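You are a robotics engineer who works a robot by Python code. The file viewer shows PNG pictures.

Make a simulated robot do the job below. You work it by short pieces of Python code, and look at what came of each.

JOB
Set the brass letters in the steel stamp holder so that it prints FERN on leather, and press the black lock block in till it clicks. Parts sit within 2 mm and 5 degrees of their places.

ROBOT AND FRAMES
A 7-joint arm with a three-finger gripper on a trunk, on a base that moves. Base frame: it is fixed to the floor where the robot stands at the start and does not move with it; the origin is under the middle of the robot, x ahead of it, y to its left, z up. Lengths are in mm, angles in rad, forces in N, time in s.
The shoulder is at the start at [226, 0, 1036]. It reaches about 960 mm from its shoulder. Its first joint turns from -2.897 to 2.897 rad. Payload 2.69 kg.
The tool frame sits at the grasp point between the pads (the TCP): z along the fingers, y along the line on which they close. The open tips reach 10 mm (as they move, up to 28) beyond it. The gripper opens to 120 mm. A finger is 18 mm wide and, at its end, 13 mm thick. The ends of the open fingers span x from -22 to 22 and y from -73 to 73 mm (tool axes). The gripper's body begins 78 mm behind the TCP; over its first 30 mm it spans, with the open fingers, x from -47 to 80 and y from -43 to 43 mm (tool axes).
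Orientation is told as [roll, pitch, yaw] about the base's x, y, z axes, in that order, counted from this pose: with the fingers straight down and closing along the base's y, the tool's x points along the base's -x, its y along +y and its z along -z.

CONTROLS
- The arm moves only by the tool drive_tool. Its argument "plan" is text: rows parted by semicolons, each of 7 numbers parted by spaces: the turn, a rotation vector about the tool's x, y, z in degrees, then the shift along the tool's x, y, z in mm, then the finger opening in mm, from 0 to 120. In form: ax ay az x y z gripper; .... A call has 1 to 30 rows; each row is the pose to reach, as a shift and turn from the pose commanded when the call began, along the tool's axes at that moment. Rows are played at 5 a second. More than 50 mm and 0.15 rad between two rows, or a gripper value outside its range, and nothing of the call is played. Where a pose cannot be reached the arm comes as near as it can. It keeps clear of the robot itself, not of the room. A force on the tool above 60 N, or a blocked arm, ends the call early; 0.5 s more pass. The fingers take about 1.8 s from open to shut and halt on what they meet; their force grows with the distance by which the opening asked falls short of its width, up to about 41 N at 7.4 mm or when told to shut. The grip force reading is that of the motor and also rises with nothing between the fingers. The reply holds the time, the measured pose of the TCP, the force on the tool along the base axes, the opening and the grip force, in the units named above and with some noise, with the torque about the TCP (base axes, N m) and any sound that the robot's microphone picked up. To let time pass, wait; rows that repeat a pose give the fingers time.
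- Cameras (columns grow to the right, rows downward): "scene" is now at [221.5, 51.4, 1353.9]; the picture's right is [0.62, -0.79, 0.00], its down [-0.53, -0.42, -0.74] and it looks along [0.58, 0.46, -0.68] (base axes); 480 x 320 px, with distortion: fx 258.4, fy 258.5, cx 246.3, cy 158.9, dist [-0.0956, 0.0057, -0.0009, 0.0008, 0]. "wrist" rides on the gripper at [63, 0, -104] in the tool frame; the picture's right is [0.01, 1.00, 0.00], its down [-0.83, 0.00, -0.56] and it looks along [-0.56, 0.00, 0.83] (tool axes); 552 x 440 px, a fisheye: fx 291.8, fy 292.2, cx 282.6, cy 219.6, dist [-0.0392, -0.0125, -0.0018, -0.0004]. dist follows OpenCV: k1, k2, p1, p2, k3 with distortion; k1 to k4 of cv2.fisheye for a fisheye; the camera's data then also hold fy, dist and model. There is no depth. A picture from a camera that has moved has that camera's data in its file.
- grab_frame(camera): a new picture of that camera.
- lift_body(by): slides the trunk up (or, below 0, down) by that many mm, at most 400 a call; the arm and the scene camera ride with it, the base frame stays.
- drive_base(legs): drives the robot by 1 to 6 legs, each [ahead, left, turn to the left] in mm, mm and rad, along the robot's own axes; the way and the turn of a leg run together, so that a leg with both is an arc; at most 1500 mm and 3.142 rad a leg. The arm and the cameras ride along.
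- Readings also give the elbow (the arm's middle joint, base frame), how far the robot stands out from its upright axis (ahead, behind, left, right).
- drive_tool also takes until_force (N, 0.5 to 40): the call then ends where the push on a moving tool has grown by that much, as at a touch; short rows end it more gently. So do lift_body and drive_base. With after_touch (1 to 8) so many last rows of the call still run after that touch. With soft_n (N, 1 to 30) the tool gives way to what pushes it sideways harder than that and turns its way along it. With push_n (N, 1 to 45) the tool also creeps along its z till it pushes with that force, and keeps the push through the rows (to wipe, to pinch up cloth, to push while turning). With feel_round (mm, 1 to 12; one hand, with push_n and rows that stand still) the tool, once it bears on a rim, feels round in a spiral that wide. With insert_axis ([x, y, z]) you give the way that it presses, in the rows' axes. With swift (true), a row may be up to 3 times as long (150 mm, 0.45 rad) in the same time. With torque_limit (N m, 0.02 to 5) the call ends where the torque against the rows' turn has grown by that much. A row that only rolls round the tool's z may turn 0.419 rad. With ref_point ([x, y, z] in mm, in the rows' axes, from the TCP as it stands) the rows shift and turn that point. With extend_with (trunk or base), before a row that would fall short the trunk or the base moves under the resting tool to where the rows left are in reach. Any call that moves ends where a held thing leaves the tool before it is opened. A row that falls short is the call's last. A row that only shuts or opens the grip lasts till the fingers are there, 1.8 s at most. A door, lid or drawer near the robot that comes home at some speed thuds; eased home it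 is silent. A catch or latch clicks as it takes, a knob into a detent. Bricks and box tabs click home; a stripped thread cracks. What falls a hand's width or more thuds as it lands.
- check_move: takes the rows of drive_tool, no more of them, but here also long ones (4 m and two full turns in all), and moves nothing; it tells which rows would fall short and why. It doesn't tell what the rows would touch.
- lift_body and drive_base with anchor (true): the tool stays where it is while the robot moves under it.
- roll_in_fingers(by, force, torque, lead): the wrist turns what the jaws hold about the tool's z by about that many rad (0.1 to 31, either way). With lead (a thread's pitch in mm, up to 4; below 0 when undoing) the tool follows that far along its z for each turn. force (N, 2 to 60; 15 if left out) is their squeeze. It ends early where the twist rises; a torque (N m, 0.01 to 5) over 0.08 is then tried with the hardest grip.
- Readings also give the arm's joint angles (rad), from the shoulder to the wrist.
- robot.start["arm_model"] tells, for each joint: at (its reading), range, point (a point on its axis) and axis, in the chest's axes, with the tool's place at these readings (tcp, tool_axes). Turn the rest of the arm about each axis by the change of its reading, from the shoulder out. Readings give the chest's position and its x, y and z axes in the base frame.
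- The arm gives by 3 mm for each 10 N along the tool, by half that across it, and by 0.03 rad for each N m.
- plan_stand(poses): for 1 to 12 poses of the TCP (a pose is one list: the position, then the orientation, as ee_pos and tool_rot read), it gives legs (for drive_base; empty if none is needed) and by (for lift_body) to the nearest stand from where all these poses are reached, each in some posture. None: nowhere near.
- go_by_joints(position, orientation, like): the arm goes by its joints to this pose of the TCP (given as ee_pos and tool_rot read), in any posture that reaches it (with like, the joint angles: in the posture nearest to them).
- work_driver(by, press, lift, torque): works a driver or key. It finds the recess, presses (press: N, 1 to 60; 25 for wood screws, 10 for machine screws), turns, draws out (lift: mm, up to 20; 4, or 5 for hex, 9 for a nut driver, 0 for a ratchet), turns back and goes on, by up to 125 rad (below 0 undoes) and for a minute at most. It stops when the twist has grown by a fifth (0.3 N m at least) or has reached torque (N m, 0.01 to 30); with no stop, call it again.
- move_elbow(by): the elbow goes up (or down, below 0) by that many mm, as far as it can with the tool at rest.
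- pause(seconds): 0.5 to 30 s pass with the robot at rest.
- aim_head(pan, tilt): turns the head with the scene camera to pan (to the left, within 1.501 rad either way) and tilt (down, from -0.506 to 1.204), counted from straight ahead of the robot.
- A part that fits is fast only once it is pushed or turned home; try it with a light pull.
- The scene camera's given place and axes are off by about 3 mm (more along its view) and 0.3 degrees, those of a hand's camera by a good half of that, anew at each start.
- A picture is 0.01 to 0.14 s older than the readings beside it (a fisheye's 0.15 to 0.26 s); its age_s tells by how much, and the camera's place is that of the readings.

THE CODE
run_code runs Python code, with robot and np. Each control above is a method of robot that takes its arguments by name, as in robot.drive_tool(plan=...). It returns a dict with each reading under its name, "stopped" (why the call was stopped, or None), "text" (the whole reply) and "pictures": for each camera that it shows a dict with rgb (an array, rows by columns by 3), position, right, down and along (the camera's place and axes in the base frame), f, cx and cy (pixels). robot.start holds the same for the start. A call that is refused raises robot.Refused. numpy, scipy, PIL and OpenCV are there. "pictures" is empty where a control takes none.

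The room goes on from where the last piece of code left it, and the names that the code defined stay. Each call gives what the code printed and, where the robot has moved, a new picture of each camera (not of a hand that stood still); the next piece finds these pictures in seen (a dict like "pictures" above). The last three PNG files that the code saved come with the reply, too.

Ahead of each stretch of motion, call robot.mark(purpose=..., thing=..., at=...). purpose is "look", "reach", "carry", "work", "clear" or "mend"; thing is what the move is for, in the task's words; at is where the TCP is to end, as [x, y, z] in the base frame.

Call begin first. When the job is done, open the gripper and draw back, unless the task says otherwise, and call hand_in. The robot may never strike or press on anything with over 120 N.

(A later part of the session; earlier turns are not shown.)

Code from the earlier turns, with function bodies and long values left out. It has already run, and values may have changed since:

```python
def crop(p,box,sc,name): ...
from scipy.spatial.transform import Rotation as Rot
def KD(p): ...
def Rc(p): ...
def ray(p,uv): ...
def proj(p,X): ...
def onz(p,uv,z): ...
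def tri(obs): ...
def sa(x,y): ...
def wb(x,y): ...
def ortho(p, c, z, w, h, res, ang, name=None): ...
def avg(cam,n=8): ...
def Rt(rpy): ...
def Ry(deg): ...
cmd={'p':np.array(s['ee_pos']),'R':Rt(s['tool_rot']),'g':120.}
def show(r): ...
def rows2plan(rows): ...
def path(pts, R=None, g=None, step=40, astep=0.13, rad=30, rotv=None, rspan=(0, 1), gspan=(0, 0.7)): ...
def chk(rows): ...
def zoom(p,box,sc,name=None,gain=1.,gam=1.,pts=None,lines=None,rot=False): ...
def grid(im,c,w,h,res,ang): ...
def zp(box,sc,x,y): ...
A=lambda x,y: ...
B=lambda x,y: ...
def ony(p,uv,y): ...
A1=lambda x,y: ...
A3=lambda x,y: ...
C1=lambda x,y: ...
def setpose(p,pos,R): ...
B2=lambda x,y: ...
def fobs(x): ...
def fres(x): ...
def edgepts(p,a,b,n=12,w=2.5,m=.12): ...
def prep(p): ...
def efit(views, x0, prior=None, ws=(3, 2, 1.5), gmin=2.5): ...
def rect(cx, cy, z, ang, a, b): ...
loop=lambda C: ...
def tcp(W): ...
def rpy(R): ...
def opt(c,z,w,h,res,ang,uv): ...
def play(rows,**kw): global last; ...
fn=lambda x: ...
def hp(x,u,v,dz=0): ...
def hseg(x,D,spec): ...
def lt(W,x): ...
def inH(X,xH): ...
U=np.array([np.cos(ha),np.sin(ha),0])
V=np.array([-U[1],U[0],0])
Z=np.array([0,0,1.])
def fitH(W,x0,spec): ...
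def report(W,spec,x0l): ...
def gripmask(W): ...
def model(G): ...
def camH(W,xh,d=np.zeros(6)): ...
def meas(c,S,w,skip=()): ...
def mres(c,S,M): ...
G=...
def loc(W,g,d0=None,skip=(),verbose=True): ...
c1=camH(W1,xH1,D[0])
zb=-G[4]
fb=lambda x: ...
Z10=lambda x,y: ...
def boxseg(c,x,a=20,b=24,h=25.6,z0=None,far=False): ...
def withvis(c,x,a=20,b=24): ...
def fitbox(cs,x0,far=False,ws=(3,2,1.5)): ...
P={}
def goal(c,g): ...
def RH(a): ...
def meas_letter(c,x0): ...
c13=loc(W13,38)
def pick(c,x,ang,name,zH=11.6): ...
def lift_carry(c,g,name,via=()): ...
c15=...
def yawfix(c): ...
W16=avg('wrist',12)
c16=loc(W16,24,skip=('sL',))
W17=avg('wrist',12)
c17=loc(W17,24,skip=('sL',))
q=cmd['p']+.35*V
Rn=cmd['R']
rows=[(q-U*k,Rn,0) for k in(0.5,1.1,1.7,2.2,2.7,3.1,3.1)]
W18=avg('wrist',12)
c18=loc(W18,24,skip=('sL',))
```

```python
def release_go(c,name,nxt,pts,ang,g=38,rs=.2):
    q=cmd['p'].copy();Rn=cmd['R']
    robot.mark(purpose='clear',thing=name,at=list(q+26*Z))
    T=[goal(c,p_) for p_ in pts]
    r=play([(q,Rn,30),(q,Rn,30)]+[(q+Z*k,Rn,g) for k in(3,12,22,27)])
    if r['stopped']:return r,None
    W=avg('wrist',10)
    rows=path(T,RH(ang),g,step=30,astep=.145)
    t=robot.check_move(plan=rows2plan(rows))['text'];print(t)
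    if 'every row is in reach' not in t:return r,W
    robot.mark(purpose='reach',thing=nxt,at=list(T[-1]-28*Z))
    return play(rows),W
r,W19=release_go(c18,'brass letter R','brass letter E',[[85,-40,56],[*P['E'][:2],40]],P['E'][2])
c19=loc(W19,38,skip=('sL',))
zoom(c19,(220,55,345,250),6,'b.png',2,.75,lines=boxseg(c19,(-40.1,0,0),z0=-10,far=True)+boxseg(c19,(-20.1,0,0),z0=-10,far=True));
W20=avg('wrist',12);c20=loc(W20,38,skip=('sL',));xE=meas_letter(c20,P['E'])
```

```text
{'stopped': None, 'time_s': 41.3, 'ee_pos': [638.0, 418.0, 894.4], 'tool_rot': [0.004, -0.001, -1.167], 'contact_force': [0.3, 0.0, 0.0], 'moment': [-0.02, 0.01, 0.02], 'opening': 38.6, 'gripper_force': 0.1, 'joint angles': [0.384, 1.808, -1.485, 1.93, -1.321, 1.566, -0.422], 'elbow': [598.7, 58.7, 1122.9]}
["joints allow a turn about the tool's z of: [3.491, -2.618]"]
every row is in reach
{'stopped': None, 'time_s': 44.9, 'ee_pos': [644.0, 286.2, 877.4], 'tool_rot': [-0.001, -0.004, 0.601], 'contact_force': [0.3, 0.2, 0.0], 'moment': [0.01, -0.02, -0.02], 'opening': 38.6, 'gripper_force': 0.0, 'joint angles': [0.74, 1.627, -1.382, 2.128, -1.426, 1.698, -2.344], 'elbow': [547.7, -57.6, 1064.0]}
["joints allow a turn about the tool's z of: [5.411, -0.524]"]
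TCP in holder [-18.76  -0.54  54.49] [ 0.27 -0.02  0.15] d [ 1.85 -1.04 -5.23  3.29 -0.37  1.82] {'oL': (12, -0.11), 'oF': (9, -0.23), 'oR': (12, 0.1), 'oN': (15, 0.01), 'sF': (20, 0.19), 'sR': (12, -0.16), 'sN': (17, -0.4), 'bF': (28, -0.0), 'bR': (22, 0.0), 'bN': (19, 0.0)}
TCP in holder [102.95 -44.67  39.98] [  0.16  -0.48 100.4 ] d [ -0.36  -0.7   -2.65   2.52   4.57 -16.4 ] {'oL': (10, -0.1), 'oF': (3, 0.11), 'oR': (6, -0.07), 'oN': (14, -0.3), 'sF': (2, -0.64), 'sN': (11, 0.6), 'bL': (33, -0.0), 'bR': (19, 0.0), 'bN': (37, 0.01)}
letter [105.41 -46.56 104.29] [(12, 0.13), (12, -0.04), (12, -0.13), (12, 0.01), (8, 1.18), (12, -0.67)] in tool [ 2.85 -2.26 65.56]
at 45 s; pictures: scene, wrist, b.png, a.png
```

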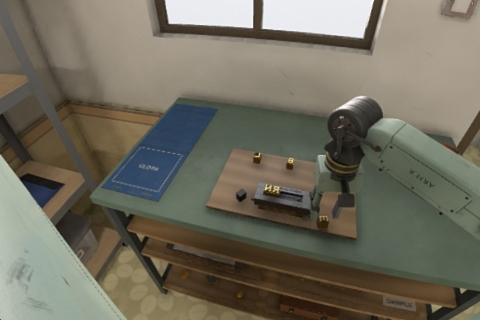

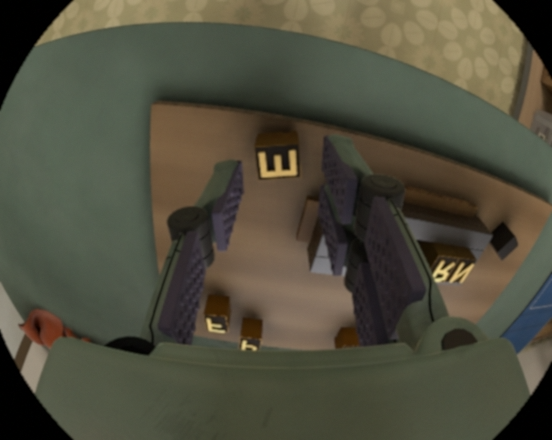

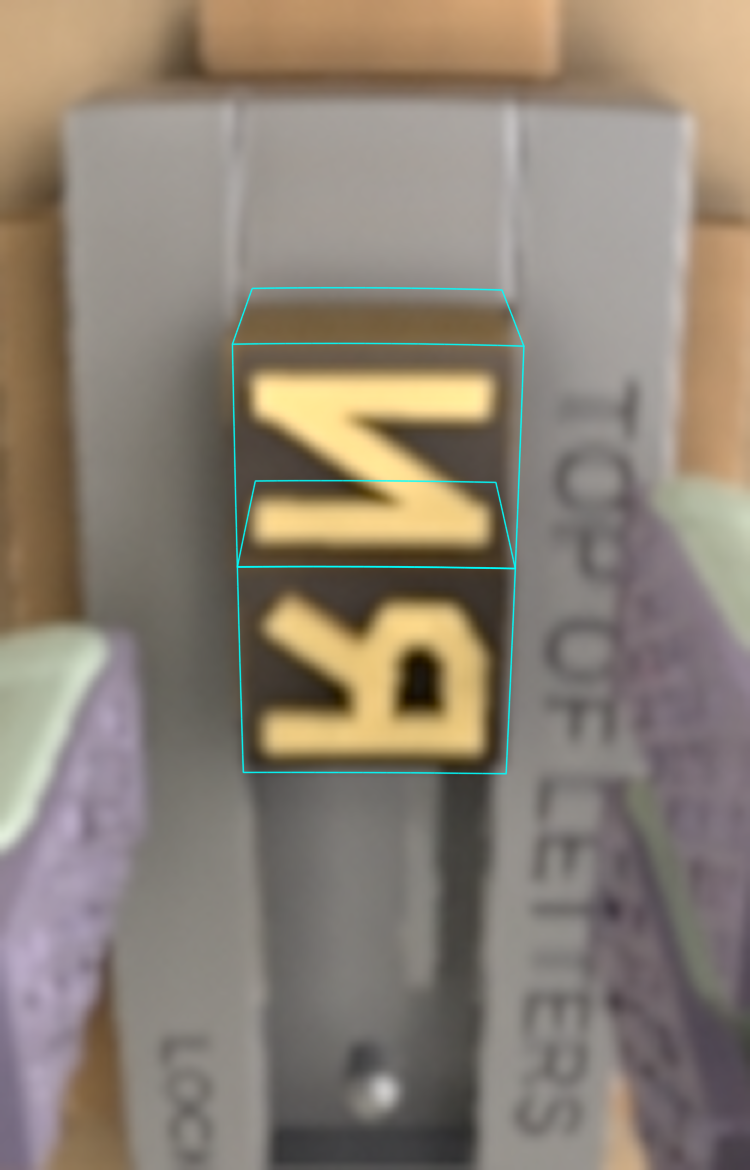

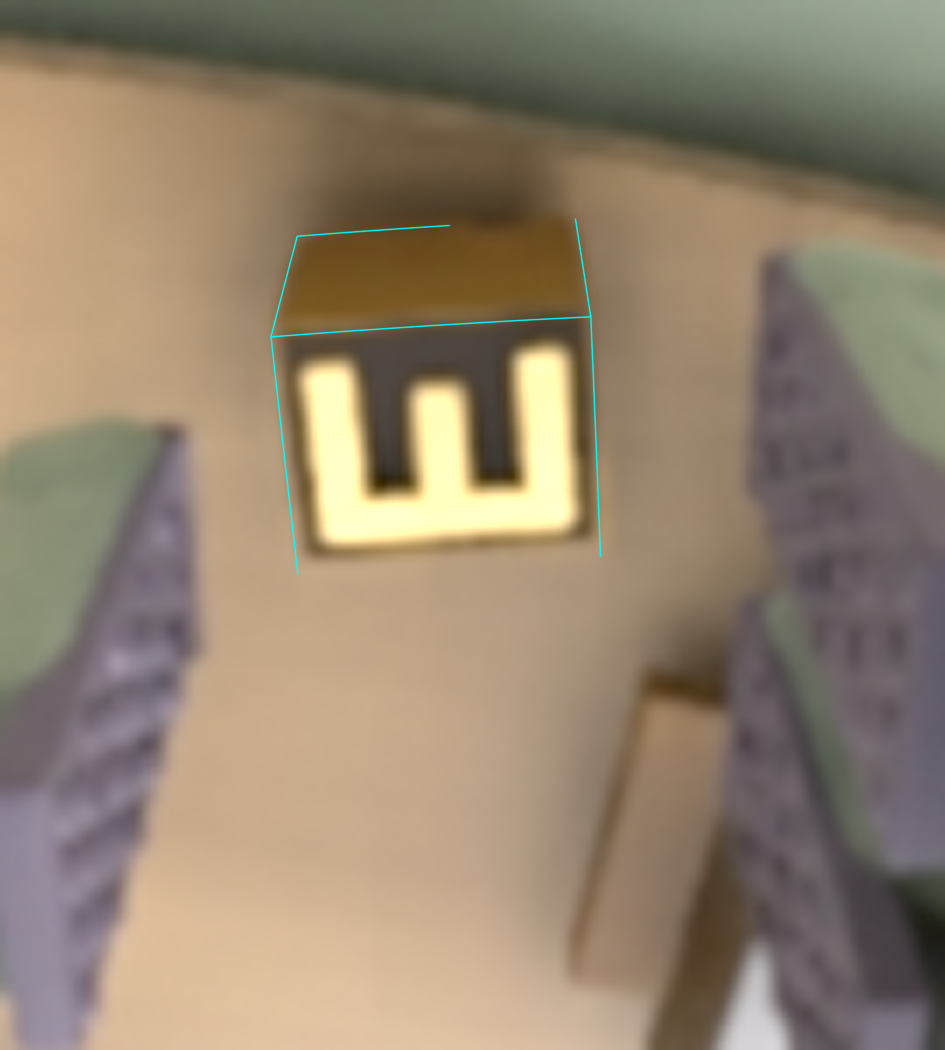

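```python
def pick(c,x,ang,name,zH=11.6,g=34):
    a=np.radians(ang);q=goal(c,[x[0]+.5*np.cos(a),x[1]+.5*np.sin(a),zH])
    Rn=Rot.from_euler('z',ang-rpy(tcp(c)[1])[2],degrees=True).as_matrix()@cmd['R']
    robot.mark(purpose='reach',thing=name,at=list(q))
    r=play(path([q+19*Z,q],Rn,g,step=8,rad=5,rspan=(0,.4)),until_force=8)
    W=avg('wrist',6);c=loc(W,g,skip=('sL',));p,R=tcp(c);o=R.T@(np.r_[x[:2],zb]-p);print('foot in tool',o)
    if r['stopped'] or abs(o[0])>3 or abs(o[1])>3:return None,W,c
    r=play([(q,Rn,0),(q,Rn,0)]);W=avg('wrist',8);return r,W,loc(W,24,skip=('sL',))
r,W21,c21=pick(c20,xE,104.1,'brass letter E')
if r and not r['stopped'] and 22.5<r['opening']<25.2:
    xl,e=efit([(W21,lambda x:lt(W21,x))],[-.5,0,0,11.6,37.2],ws=(4,2,1.5));print(xl,e)
    zoom(c21,(220,110,345,240),7,'b.png',1.8,.75,lines=lt(c21,xl))
    r=lift_carry(c21,[6,2,51],'brass letter E')
    W22=avg('wrist',12);c22=loc(W22,24,skip=('sL',))
    zoom(c22,(210,35,360,285),5,'a.png',1.9,.8,lines=lt(c22,xl));
```

```text
{'stopped': None, 'time_s': 46.5, 'ee_pos': [644.4, 282.9, 850.0], 'tool_rot': [0.0, 0.003, 0.661], 'contact_force': [-0.3, 0.6, -0.1], 'moment': [-0.01, 0.03, 0.01], 'opening': 34.5, 'gripper_force': 0.1, 'joint angles': [0.754, 1.592, -1.44, 2.142, -1.482, 1.672, -2.412], 'elbow': [547.9, -63.9, 1047.3]}
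["joints allow a turn about the tool's z of: [5.411, -0.524]"]
TCP in holder [106.67 -46.44  12.94] [  0.13  -0.12 104.91] d [-0.28 -0.14 -0.19  3.57  3.77  2.13] {'oL': (9, 0.5), 'oF': (3, -0.69), 'oR': (5, 0.11), 'oN': (14, -0.3), 'sF': (2, 0.01), 'sN': (11, 0.69), 'bL': (22, 0.01), 'bR': (29, 0.0), 'bN': (32, 0.04)}
foot in tool [-0.13  1.16 38.56]
{'stopped': None, 'time_s': 47.6, 'ee_pos': [644.5, 281.7, 850.5], 'tool_rot': [0.0, 0.003, 0.661], 'contact_force': [-1.7, -0.8, -0.1], 'moment': [-0.02, 0.02, 0.05], 'opening': 24.1, 'gripper_force': 41.0, 'joint angles': [0.754, 1.592, -1.44, 2.143, -1.482, 1.672, -2.41], 'elbow': [547.7, -62.3, 1045.9]}
['mean force: [-0.31, -0.14, 0.07]', "joints allow a turn about the tool's z of: [5.411, -0.524]"]
TCP in holder [107.16 -47.02  11.32] [  0.17  -0.04 104.91] d [ 0.79 -0.26 -4.52  0.71  5.76  2.65] {'oL': (10, 0.1), 'oF': (1, -0.9), 'oR': (3, 0.19), 'oN': (15, -0.29), 'sF': (2, 0.3), 'sN': (12, 0.61), 'bL': (21, -0.01), 'bR': (33, 0.0), 'bN': (34, 0.05)}
[ 0.04  0.07 -0.43  9.2  34.55] [(12, 0.02), (12, -0.0), (11, 0.16), (12, -0.02)]
{'stopped': None, 'time_s': 53.1, 'ee_pos': [647.5, 395.1, 889.4], 'tool_rot': [0.001, 0.002, -1.169], 'contact_force': [0.0, -0.3, -1.1], 'moment': [0.0, -0.01, 0.01], 'opening': 24.1, 'gripper_force': 41.1, 'joint angles': [0.445, 1.798, -1.489, 1.944, -1.332, 1.564, -0.468], 'elbow': [591.1, 40.2, 1120.1]}
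["joints allow a turn about the tool's z of: [3.491, -2.443]"]
TCP in holder [ 7.74  0.58 50.95] [ 0.25  0.   -0.03] d [ 2.13 -0.86 -2.85  3.    0.77  2.75] {'oL': (12, -0.05), 'oF': (10, -0.09), 'oR': (8, -0.01), 'oN': (13, -0.1), 'sF': (9, 0.21), 'sR': (12, -0.01), 'sN': (3, 1.2), 'bF': (30, 0.0), 'bR': (19, 0.01), 'bN': (16, 0.08)}
at 53 s; pictures: scene, wrist, b.png, a.png
```

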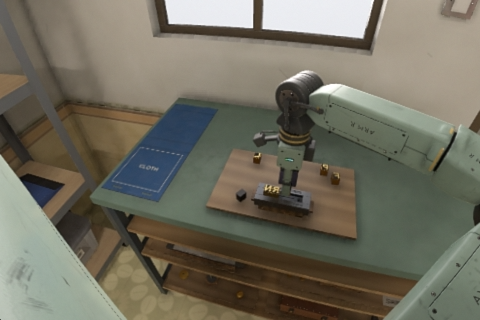

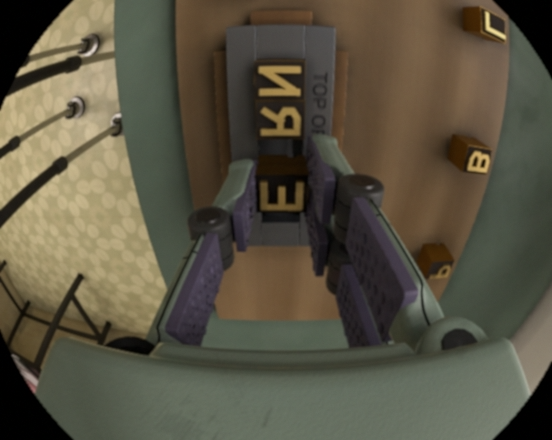

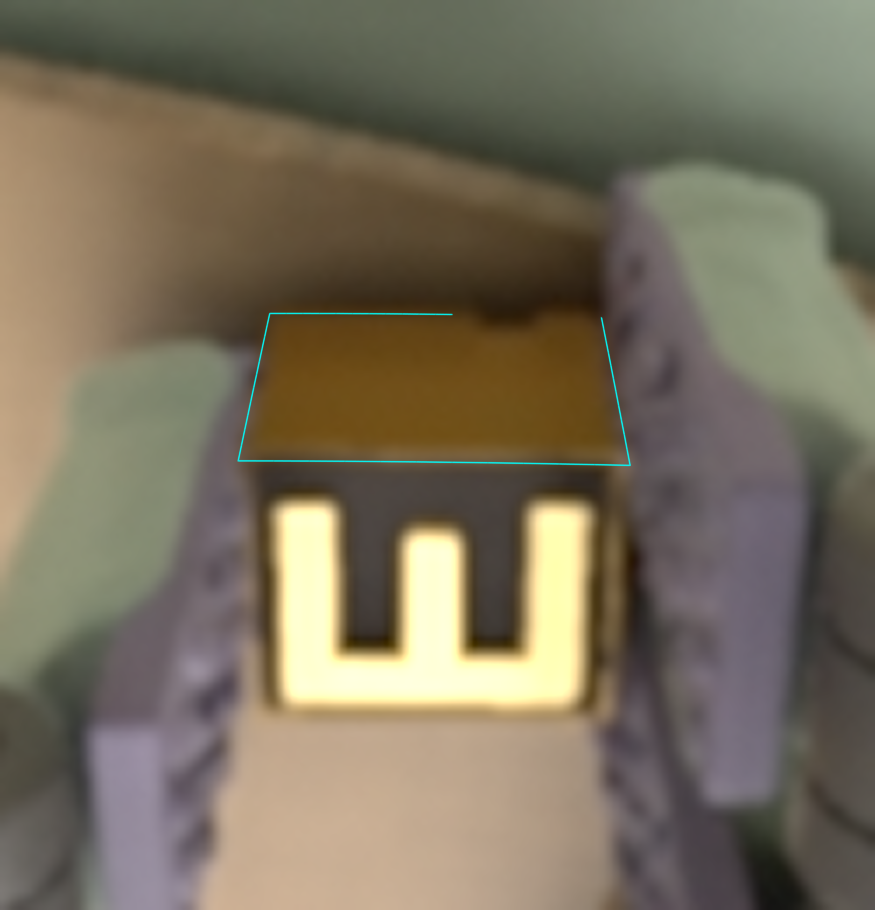

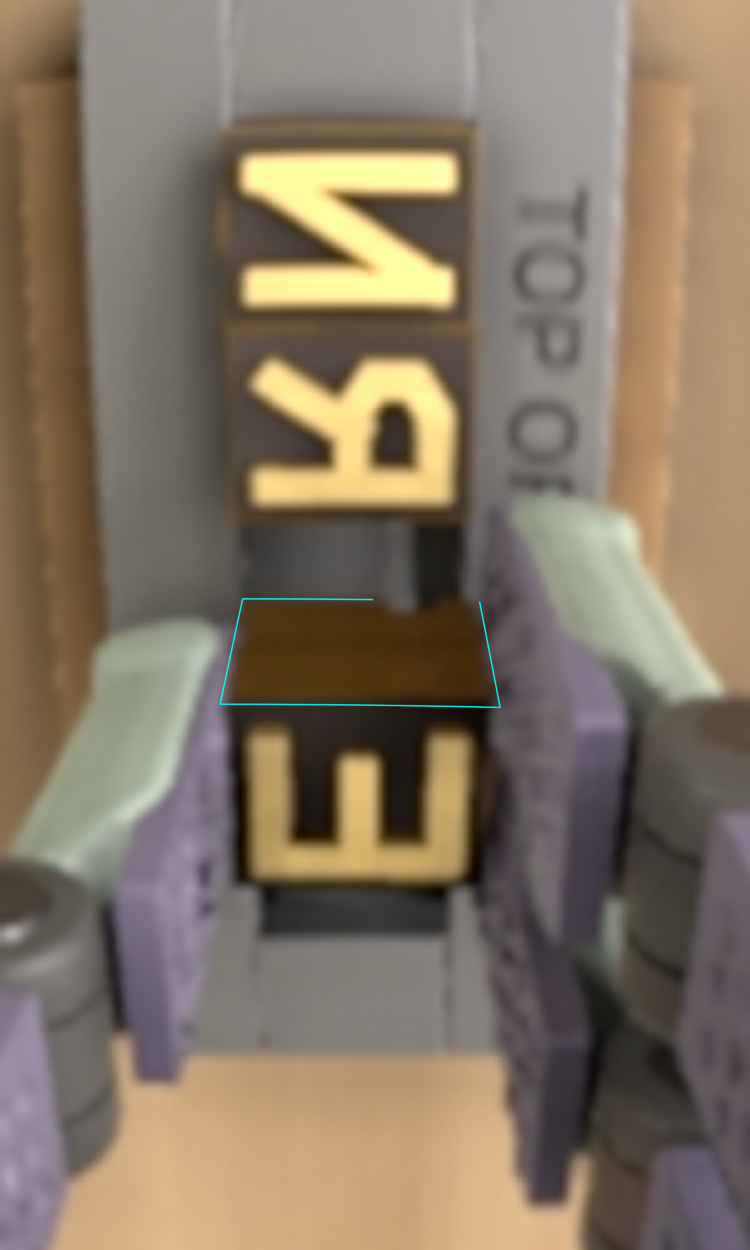

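```python
Rn=cmd['R']
robot.mark(purpose='carry',thing='brass letter E',at=list(goal(c22,[-1,0,28.5])))
rows=[(goal(c22,g),Rn,0) for g in([7.2,.8,49.5],[6,.9,46],[5,.9,42.5],[4.5,.6,40.5],[4.4,.4,39.5])]
r=play(rows,until_force=6)
W23=avg('wrist',12);c23=loc(W23,24,skip=('sL',))
zoom(c23,(210,35,360,285),5,'a.png',2.2,.75);
```

```text
{'stopped': None, 'time_s': 54.5, 'ee_pos': [647.8, 397.6, 876.8], 'tool_rot': [0.003, 0.002, -1.168], 'contact_force': [-0.1, -0.1, -1.3], 'moment': [-0.02, -0.03, 0.02], 'opening': 24.1, 'gripper_force': 41.1, 'joint angles': [0.438, 1.784, -1.511, 1.953, -1.353, 1.546, -0.459], 'elbow': [594.2, 39.4, 1112.4]}
["joints allow a turn about the tool's z of: [3.491, -2.443]"]
TCP in holder [ 3.61  0.61 40.36] [0.31 0.01 0.08] d [ 0.62 -1.07 -2.12  2.39  0.78  1.58] {'oL': (12, 0.01), 'oF': (9, -0.2), 'oR': (8, 0.05), 'oN': (11, 0.0), 'sF': (11, 0.3), 'sR': (12, -0.05), 'sN': (7, -0.89), 'bF': (26, 0.01), 'bR': (20, 0.01), 'bN': (16, 0.01)}
at 55 s; pictures: scene, wrist, a.png
```

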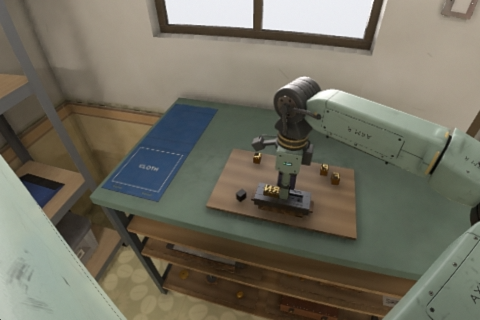

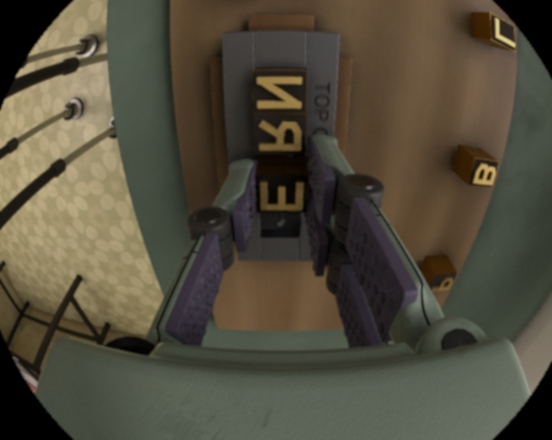

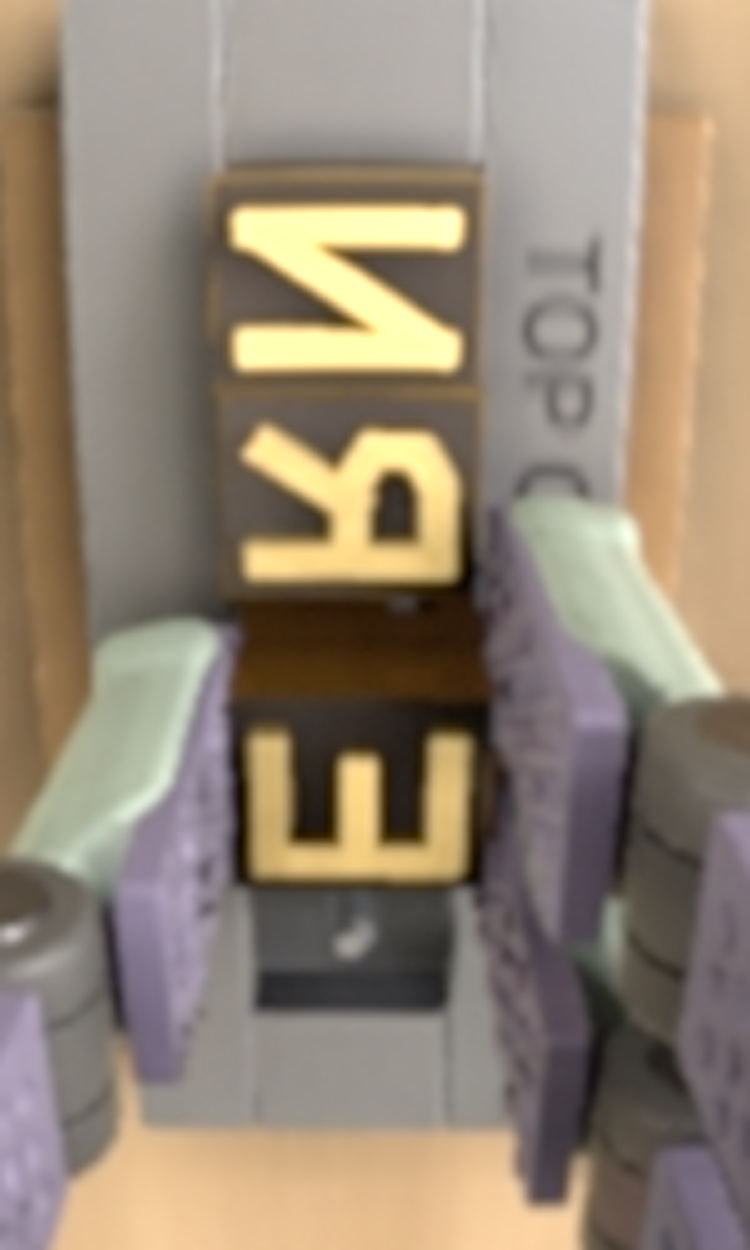

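```python
def insert(c,u,uend,v=0.05):
    Rn=cmd['R']
    rows=[(goal(c,[u,v,z]),Rn,0) for z in(39.5,38,36.5,35,33,31,29.7,29)]
    r=play(rows,until_force=7)
    W=avg('wrist',10);c=loc(W,24,skip=('sL',));p=tcp(c)[0]
    if r['stopped'] or p[2]>31:return W,c
    fv=np.array(r['contact_force'])@V;gap=p[0]-uend;print('fv',fv,'gap',gap)
    q=cmd['p']+np.clip(fv*.12,-.5,.5)*V
    ks=list(np.arange(.7,gap-.5,1.3))+[gap+k for k in(0,.6,1.1,1.6,2,2)]
    r=play([(q-U*k,Rn,0) for k in ks],until_force=5)
    W=avg('wrist',10);return W,loc(W,24,skip=('sL',))
W24,c24=insert(c23,3.3,-1)
zoom(c24,(210,35,360,285),5,'a.png',2.2,.75);
```

```text
{'stopped': None, 'time_s': 56.4, 'ee_pos': [646.5, 398.7, 865.9], 'tool_rot': [0.001, 0.002, -1.168], 'contact_force': [0.0, -0.8, -0.8], 'moment': [0.01, -0.01, -0.02], 'opening': 24.1, 'gripper_force': 40.6, 'joint angles': [0.438, 1.772, -1.531, 1.962, -1.372, 1.531, -0.452], 'elbow': [594.3, 42.1, 1112.5]}
["joints allow a turn about the tool's z of: [3.491, -2.443]"]
TCP in holder [ 3.06 -0.32 29.53] [ 0.26 -0.08  0.07] d [ 2.19 -0.38 -1.65  4.99 -0.86  2.23] {'oL': (12, -0.04), 'oF': (8, -0.27), 'oR': (8, 0.11), 'oN': (11, -0.08), 'sF': (9, 0.78), 'sR': (12, -0.04), 'sN': (7, -0.95), 'bF': (28, -0.0), 'bN': (14, 0.05)}
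fv -0.3142558982449122 gap 4.06044142217678
{'stopped': "stopped in row 7: the force on the tool changed by as much as was asked; the commanded pose now lies on the row's line, as far along as the tool got", 'time_s': 58.4, 'ee_pos': [645.1, 401.1, 866.1], 'tool_rot': [-0.002, -0.004, -1.165], 'contact_force': [0.2, -1.8, -0.2], 'moment': [-0.01, 0.02, 0.04], 'opening': 24.1, 'gripper_force': 41.1, 'joint angles': [0.426, 1.773, -1.534, 1.955, -1.37, 1.534, -0.449], 'elbow': [593.4, 45.0, 1107.8]}
["joints allow a turn about the tool's z of: [3.491, -2.443]", "stopped in row 7: the force on the tool changed by as much as was asked; the commanded pose now lies on the row's line, as far along as the tool got"]
TCP in holder [-0.29  0.09 28.27] [ 0.15 -0.35  0.16] d [ 1.53 -0.8  -3.11  3.18 -2.19  2.08] {'oL': (12, -0.01), 'oF': (8, -0.58), 'oR': (8, -0.06), 'oN': (11, 0.04), 'sF': (10, 0.29), 'sR': (12, 0.0), 'sN': (9, -0.64), 'bF': (26, 0.01), 'bN': (15, -0.01)}
at 58 s; pictures: scene, wrist, a.png
```

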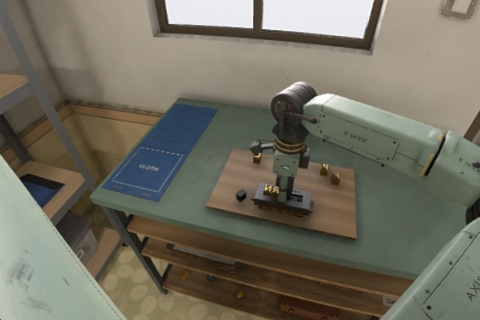

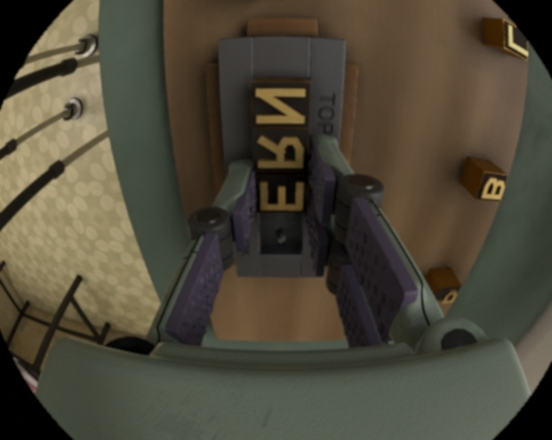

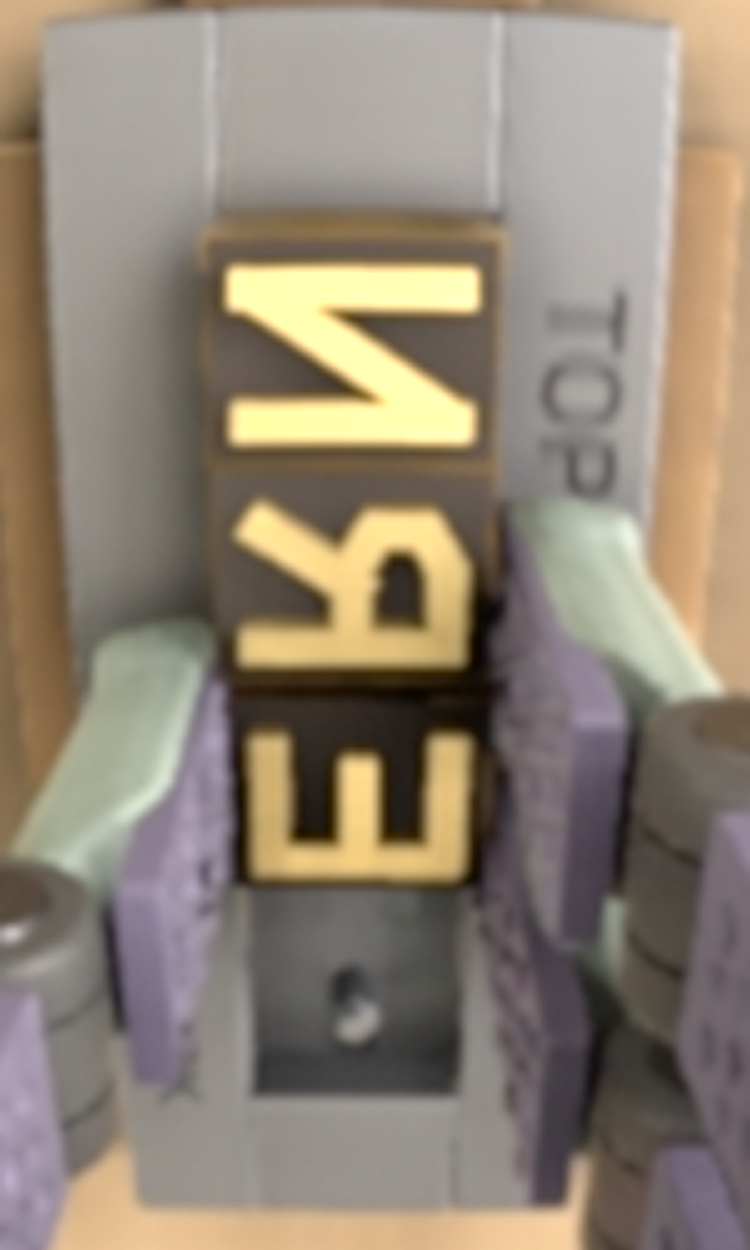

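```python
x0=np.r_[onz(c1,(208,263),0)[:2],0];P['P'],e=fitbox([c1],x0,ws=(3,2,1.5));print(P['P'],e)
xF2,e=fitbox([c1,c13],P['F'],ws=(3,2,1.5));print(P['F'],xF2,e)
a=np.radians(P['F'][2]);M=np.array([[np.cos(a),np.sin(a)],[-np.sin(a),np.cos(a)]])
print([(M@(c[:2]-P['F'][:2])) for c in rect(*P['P'][:2],0,P['P'][2],20,24)])
zoom(c1,(140,195,240,285),10,'a.png',2,.8,lines=boxseg(c1,P['P'],far=True)+boxseg(c1,P['F'],far=True));
```

```text
[100.71 135.91  -0.09] [(10, -0.14), (12, 0.05), (12, 0.13), (7, 0.26), (12, 0.02), (12, -0.21)]
[133.2  107.57   5.31] [133.01 107.56   4.9 ] [(9, -0.09), (12, -0.27), (12, 0.26), (5, 0.33), (12, -0.24), (12, 0.04), (8, 0.23), (11, 0.63), (1, 0.91), (6, -0.08), (9, -0.18), (12, 0.01)]
[array([-40.81,  20.22]), array([-38.55,  44.11]), array([-18.64,  42.23]), array([-20.9 ,  18.33])]
at 58 s; pictures: a.png
```

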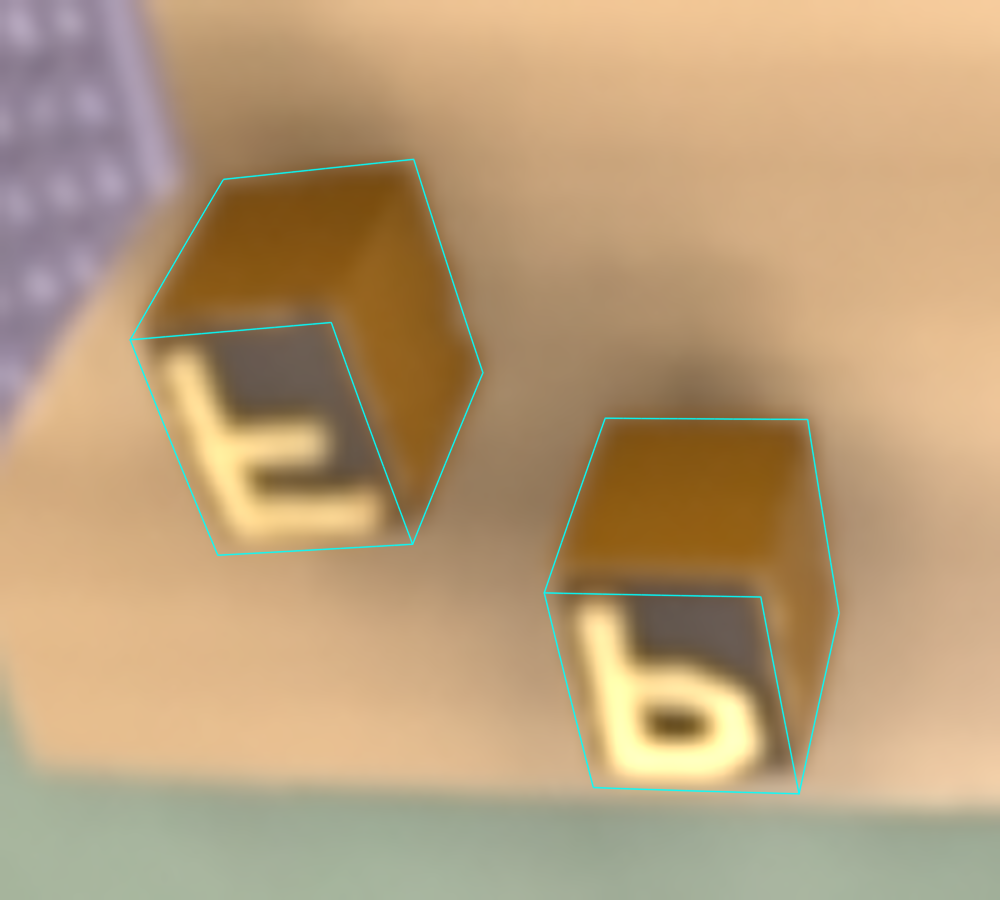

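```python
r,W25=release_go(c24,'brass letter E','brass letter F',[[120,97,56],[*P['F'][:2],40]],P['F'][2]-180)
c25=loc(W25,38,skip=('sL',))
zoom(c25,(220,25,345,250),5,'b.png',2,.75,lines=sum([loop(rect(u,0,15.6,0,20,24)) for u in(-40.1,-20.1,-.1)],[]));
W26=avg('wrist',12);c26=loc(W26,38,skip=('sL','sN','sF','oL'));xF=meas_letter(c26,P['F']-[0,0,180])
```

```text
{'stopped': None, 'time_s': 60.1, 'ee_pos': [645.5, 401.7, 893.2], 'tool_rot': [-0.002, -0.004, -1.173], 'contact_force': [0.7, -0.2, 0.9], 'moment': [0.03, 0.0, 0.0], 'opening': 38.5, 'gripper_force': 0.0, 'joint angles': [0.428, 1.805, -1.487, 1.943, -1.323, 1.566, -0.445], 'elbow': [596.1, 41.7, 1123.9]}
["joints allow a turn about the tool's z of: [3.491, -2.443]"]
every row is in reach
{'stopped': None, 'time_s': 66.3, 'ee_pos': [797.3, 319.5, 877.8], 'tool_rot': [0.001, 0.005, 2.068], 'contact_force': [0.7, -0.1, 0.1], 'moment': [-0.01, 0.03, -0.01], 'opening': 38.5, 'gripper_force': 0.0, 'joint angles': [0.466, 1.932, -1.749, 1.541, -1.204, 1.417, 2.086], 'elbow': [578.8, 36.8, 1157.1]}
["joints allow a turn about the tool's z of: [1.047, -5.061]"]
TCP in holder [-1.21 -1.33 52.32] [ 0.23 -0.16 -0.31] d [ 0.94 -2.15 -4.95  4.52 -1.86  3.2 ] {'oL': (12, 0.0), 'oF': (9, -0.13), 'oR': (12, 0.1), 'oN': (16, 0.07), 'sF': (20, 0.12), 'sR': (12, -0.1), 'sN': (13, -0.38), 'bF': (29, -0.07), 'bR': (21, 0.01), 'bN': (18, 0.0)}
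TCP in holder [130.46 107.43  41.  ] [   0.13    0.3  -174.6 ] d [-1.44 -1.71 -1.67 -0.1  -0.33  0.92] {'oR': (4, -1.04), 'oN': (4, 0.08), 'bF': (10, -0.02), 'bR': (40, -0.01), 'bN': (19, -0.01)}
letter [ 131.91  107.02 -173.31] [(12, 0.04), (9, -0.28), (12, 0.02), (12, -0.06), (12, 0.47), (12, -0.71)] in tool [ 1.06  0.39 66.62]
at 66 s; pictures: scene, wrist, b.png, a.png
```

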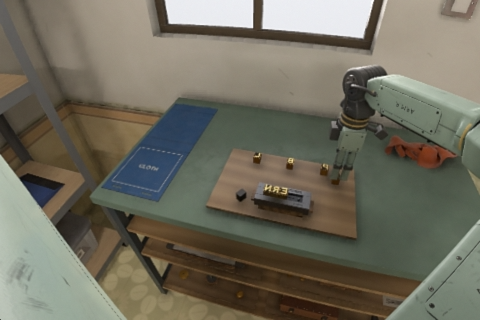

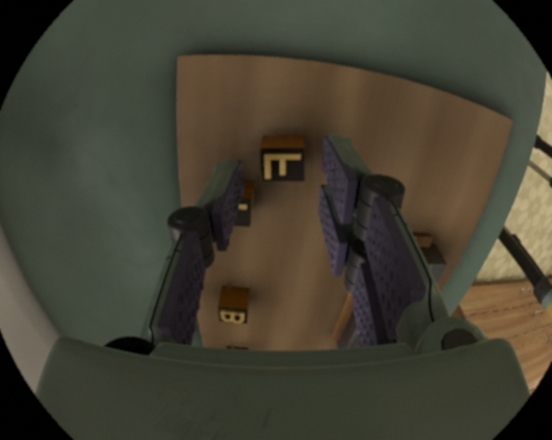

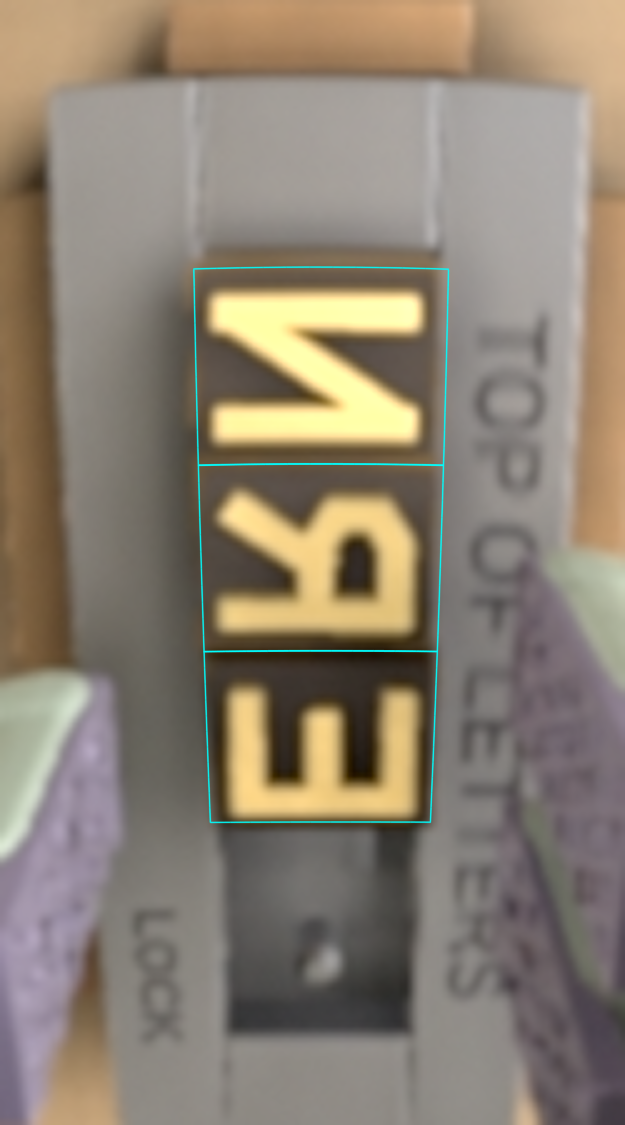

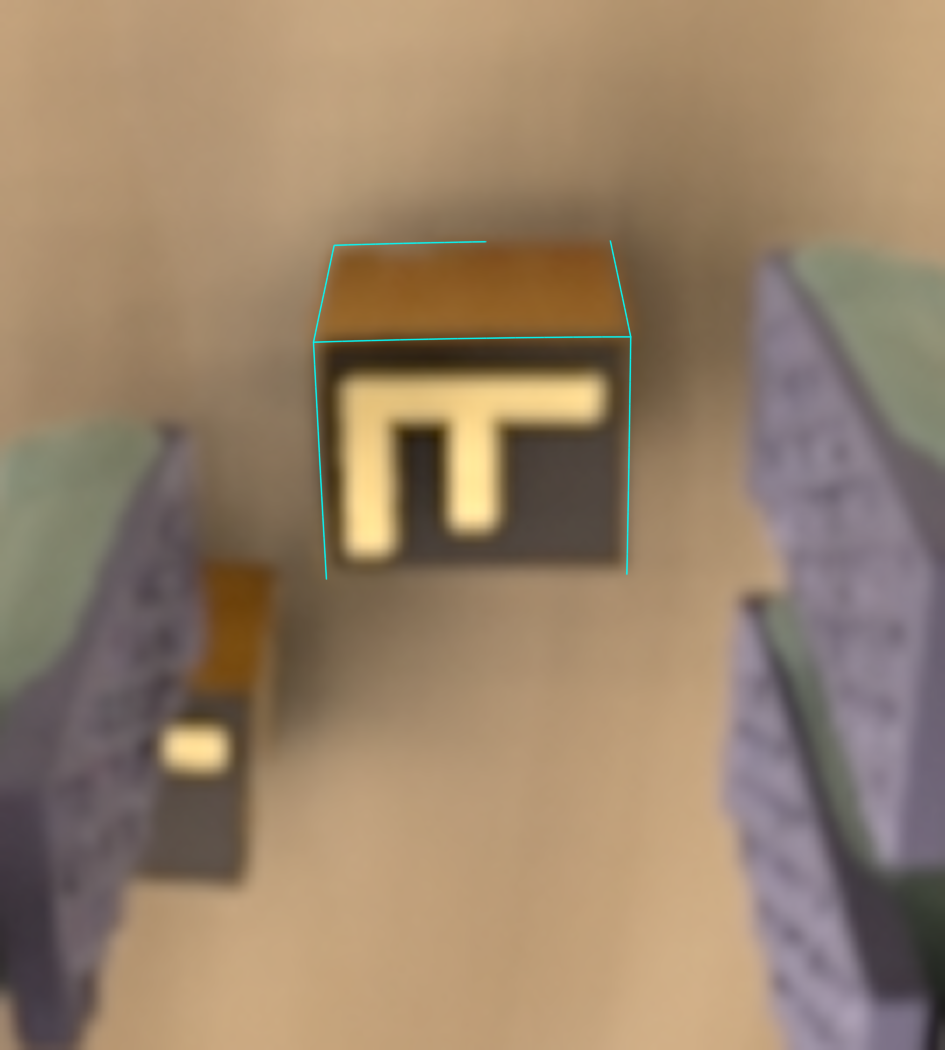

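```python
def lift_carry(c,g,name,via=(),ang=0,up=3):
    q=goal(c,g);p0=cmd['p'].copy();Rn=cmd['R'];vv=[goal(c,v) for v in via]
    robot.mark(purpose='carry',thing=name,at=list(q))
    pre=[(p0+Z*k,Rn,0) for k in(2,5,10)]
    cmd['p']=p0+10*Z
    rows=path([[p0[0],p0[1],q[2]+up]]+vv+[q],RH(ang),rad=14,rspan=(.18,.9),step=25);cmd['p']=p0
    return play(pre+rows)
r,W27,c27=pick(c26,xF,-173.9,'brass letter F',zH=12,g=38)
if r and not r['stopped'] and 22.5<r['opening']<25.2:
    xl,e=efit([(W27,lambda x:lt(W27,x))],[-.5,0,0,11.6,37.2],ws=(4,2,1.5));print(xl,e)
    zoom(c27,(220,110,345,240),7,'b.png',1.8,.75,lines=lt(c27,xl))
    r=lift_carry(c27,[27,-1.5,52],'brass letter F',ang=-180)
    W28=avg('wrist',12);c28=loc(W28,24,skip=('sL',))
    zoom(c28,(210,65,360,315),5,'a.png',1.9,.8,lines=lt(c28,xl)+list(model(G).values())[:8]);
```

```text
{'stopped': None, 'time_s': 68.1, 'ee_pos': [796.9, 319.3, 850.6], 'tool_rot': [0.001, 0.006, 2.076], 'contact_force': [-0.8, -0.5, -0.1], 'moment': [0.01, 0.0, -0.01], 'opening': 38.5, 'gripper_force': 0.1, 'joint angles': [0.464, 1.897, -1.782, 1.557, -1.239, 1.377, 2.087], 'elbow': [583.7, 36.0, 1143.3]}
["joints allow a turn about the tool's z of: [1.047, -5.061]"]
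TCP in holder [131.34 106.62  12.4 ] [  -0.14    0.27 -174.05] d [-1.5  -2.4  -1.9   2.17 -0.4   2.41] {'oR': (4, -1.02), 'oN': (1, 2.01), 'bF': (9, -0.02), 'bR': (40, 0.0), 'bN': (19, -0.01)}
foot in tool [ 0.43 -0.25 38.01]
{'stopped': None, 'time_s': 69.3, 'ee_pos': [796.8, 319.4, 850.6], 'tool_rot': [0.001, 0.006, 2.076], 'contact_force': [0.0, -0.2, -0.2], 'moment': [-0.02, 0.0, 0.05], 'opening': 24.0, 'gripper_force': 40.8, 'joint angles': [0.464, 1.897, -1.782, 1.557, -1.239, 1.377, 2.087], 'elbow': [583.7, 36.0, 1143.3]}
['mean force: [-0.11, 0.05, -0.05]', "joints allow a turn about the tool's z of: [1.047, -5.061]"]
TCP in holder [131.24 107.07  11.83] [   0.14    0.29 -174.02] d [-1.56 -1.38 -2.35 -2.4  -1.26  2.72] {'oR': (6, -0.92), 'oN': (4, 0.01), 'bF': (13, -0.03), 'bR': (40, 0.01), 'bN': (20, -0.05)}
[-0.77  0.14  0.28 11.88 34.86] [(12, -0.0), (12, -0.01), (12, -0.05), (12, -0.03)]
{'stopped': None, 'time_s': 72.3, 'ee_pos': [656.3, 373.4, 888.6], 'tool_rot': [0.003, 0.002, 1.974], 'contact_force': [0.0, 0.5, -0.4], 'moment': [-0.02, 0.0, 0.01], 'opening': 24.0, 'gripper_force': 40.9, 'joint angles': [0.51, 1.92, -1.567, 1.96, -1.244, 1.447, 2.595], 'elbow': [574.0, 22.0, 1158.1]}
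["joints allow a turn about the tool's z of: [0.524, -5.585]"]
TCP in holder [28.92  0.55 51.6 ] [   0.19    0.14 -179.95] d [ 0.46 -0.46 -2.94 -0.77 -1.43  1.55] {'oL': (10, 0.1), 'oF': (6, -0.17), 'oR': (12, -0.08), 'oN': (4, 0.06), 'sF': (8, 0.03), 'sR': (12, 0.48), 'sN': (4, -1.18), 'bF': (33, -0.01), 'bN': (14, -0.0)}
at 72 s; pictures: scene, wrist, b.png, a.png
```

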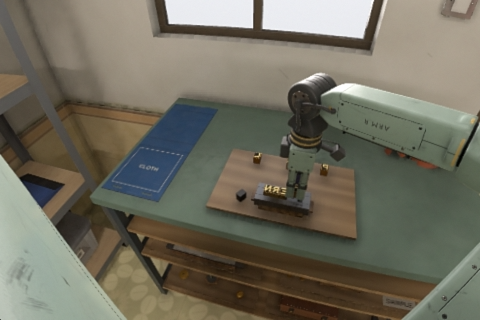

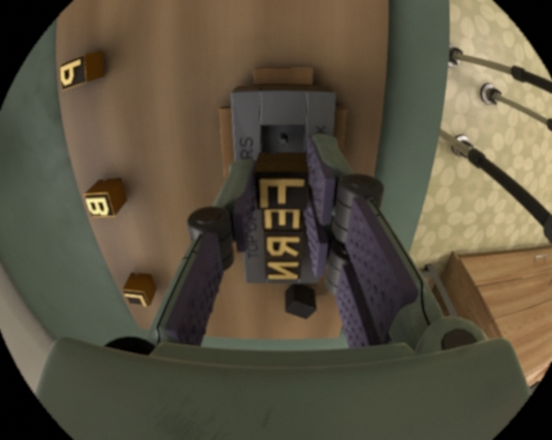

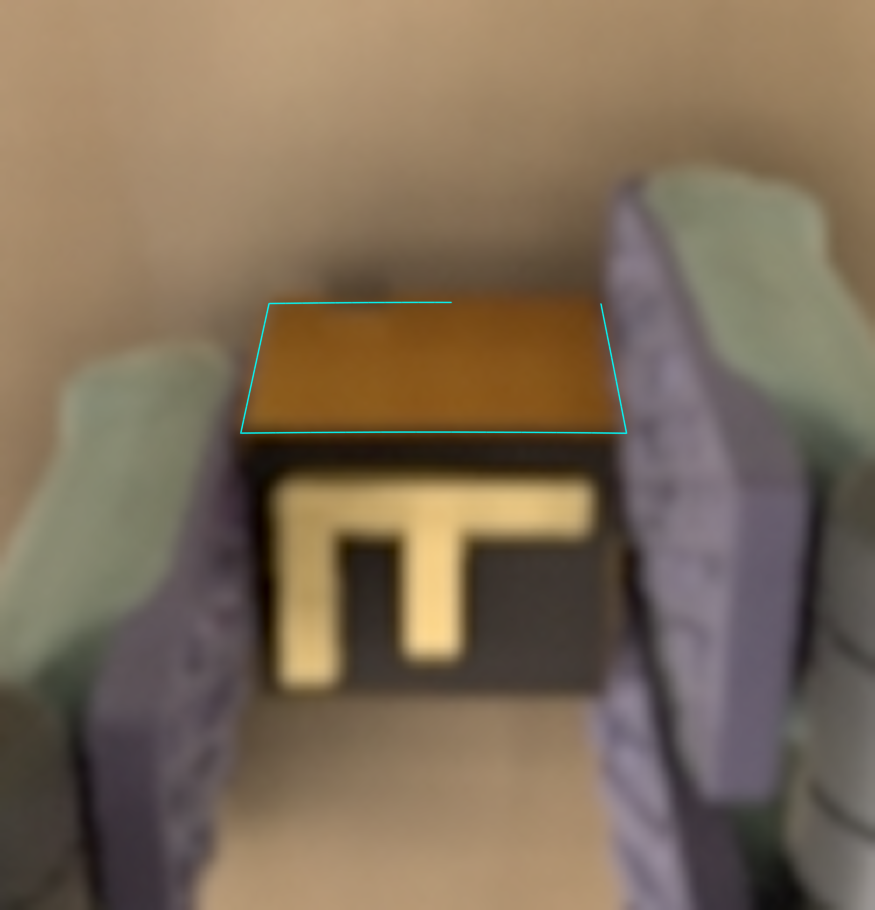

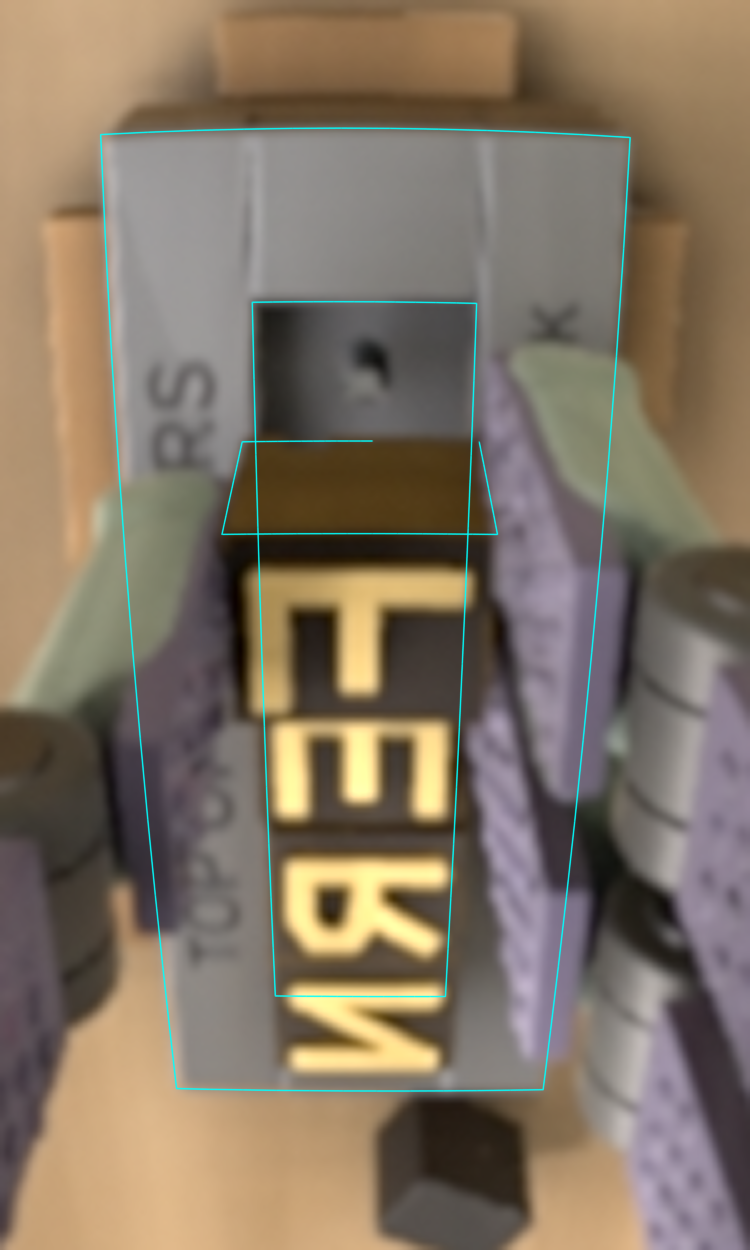

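```python
Rn=cmd['R']
robot.mark(purpose='carry',thing='brass letter F',at=list(goal(c28,[19.4,0,28.5])))
rows=[(goal(c28,g),Rn,0) for g in([27.8,-.2,50.8],[25.5,-1.1,48],[24,-1.3,44.5],[23.6,-1.1,41.5],[23.5,-.8,40])]
r=play(rows,until_force=6)
W29=avg('wrist',12);c29=loc(W29,24,skip=('sL',))
zoom(c29,(210,65,360,315),5,'a.png',2.2,.75);
```

```text
{'stopped': None, 'time_s': 73.8, 'ee_pos': [652.6, 377.6, 877.3], 'tool_rot': [0.003, 0.002, 1.974], 'contact_force': [-0.8, -0.4, -1.3], 'moment': [0.02, 0.01, -0.02], 'opening': 24.0, 'gripper_force': 41.5, 'joint angles': [0.494, 1.909, -1.588, 1.969, -1.262, 1.429, 2.615], 'elbow': [575.1, 28.5, 1153.3]}
["joints allow a turn about the tool's z of: [0.349, -5.585]"]
TCP in holder [23.9  -0.77 41.77] [   1.09    0.09 -179.93] d [  0.46   0.71  -0.44 -14.22   0.13   2.47] {'oL': (11, -0.02), 'oF': (3, 0.06), 'sF': (5, 0.06), 'sN': (5, 0.69), 'bF': (28, -0.01), 'bN': (13, -0.02)}
at 74 s; pictures: scene, wrist, a.png
```

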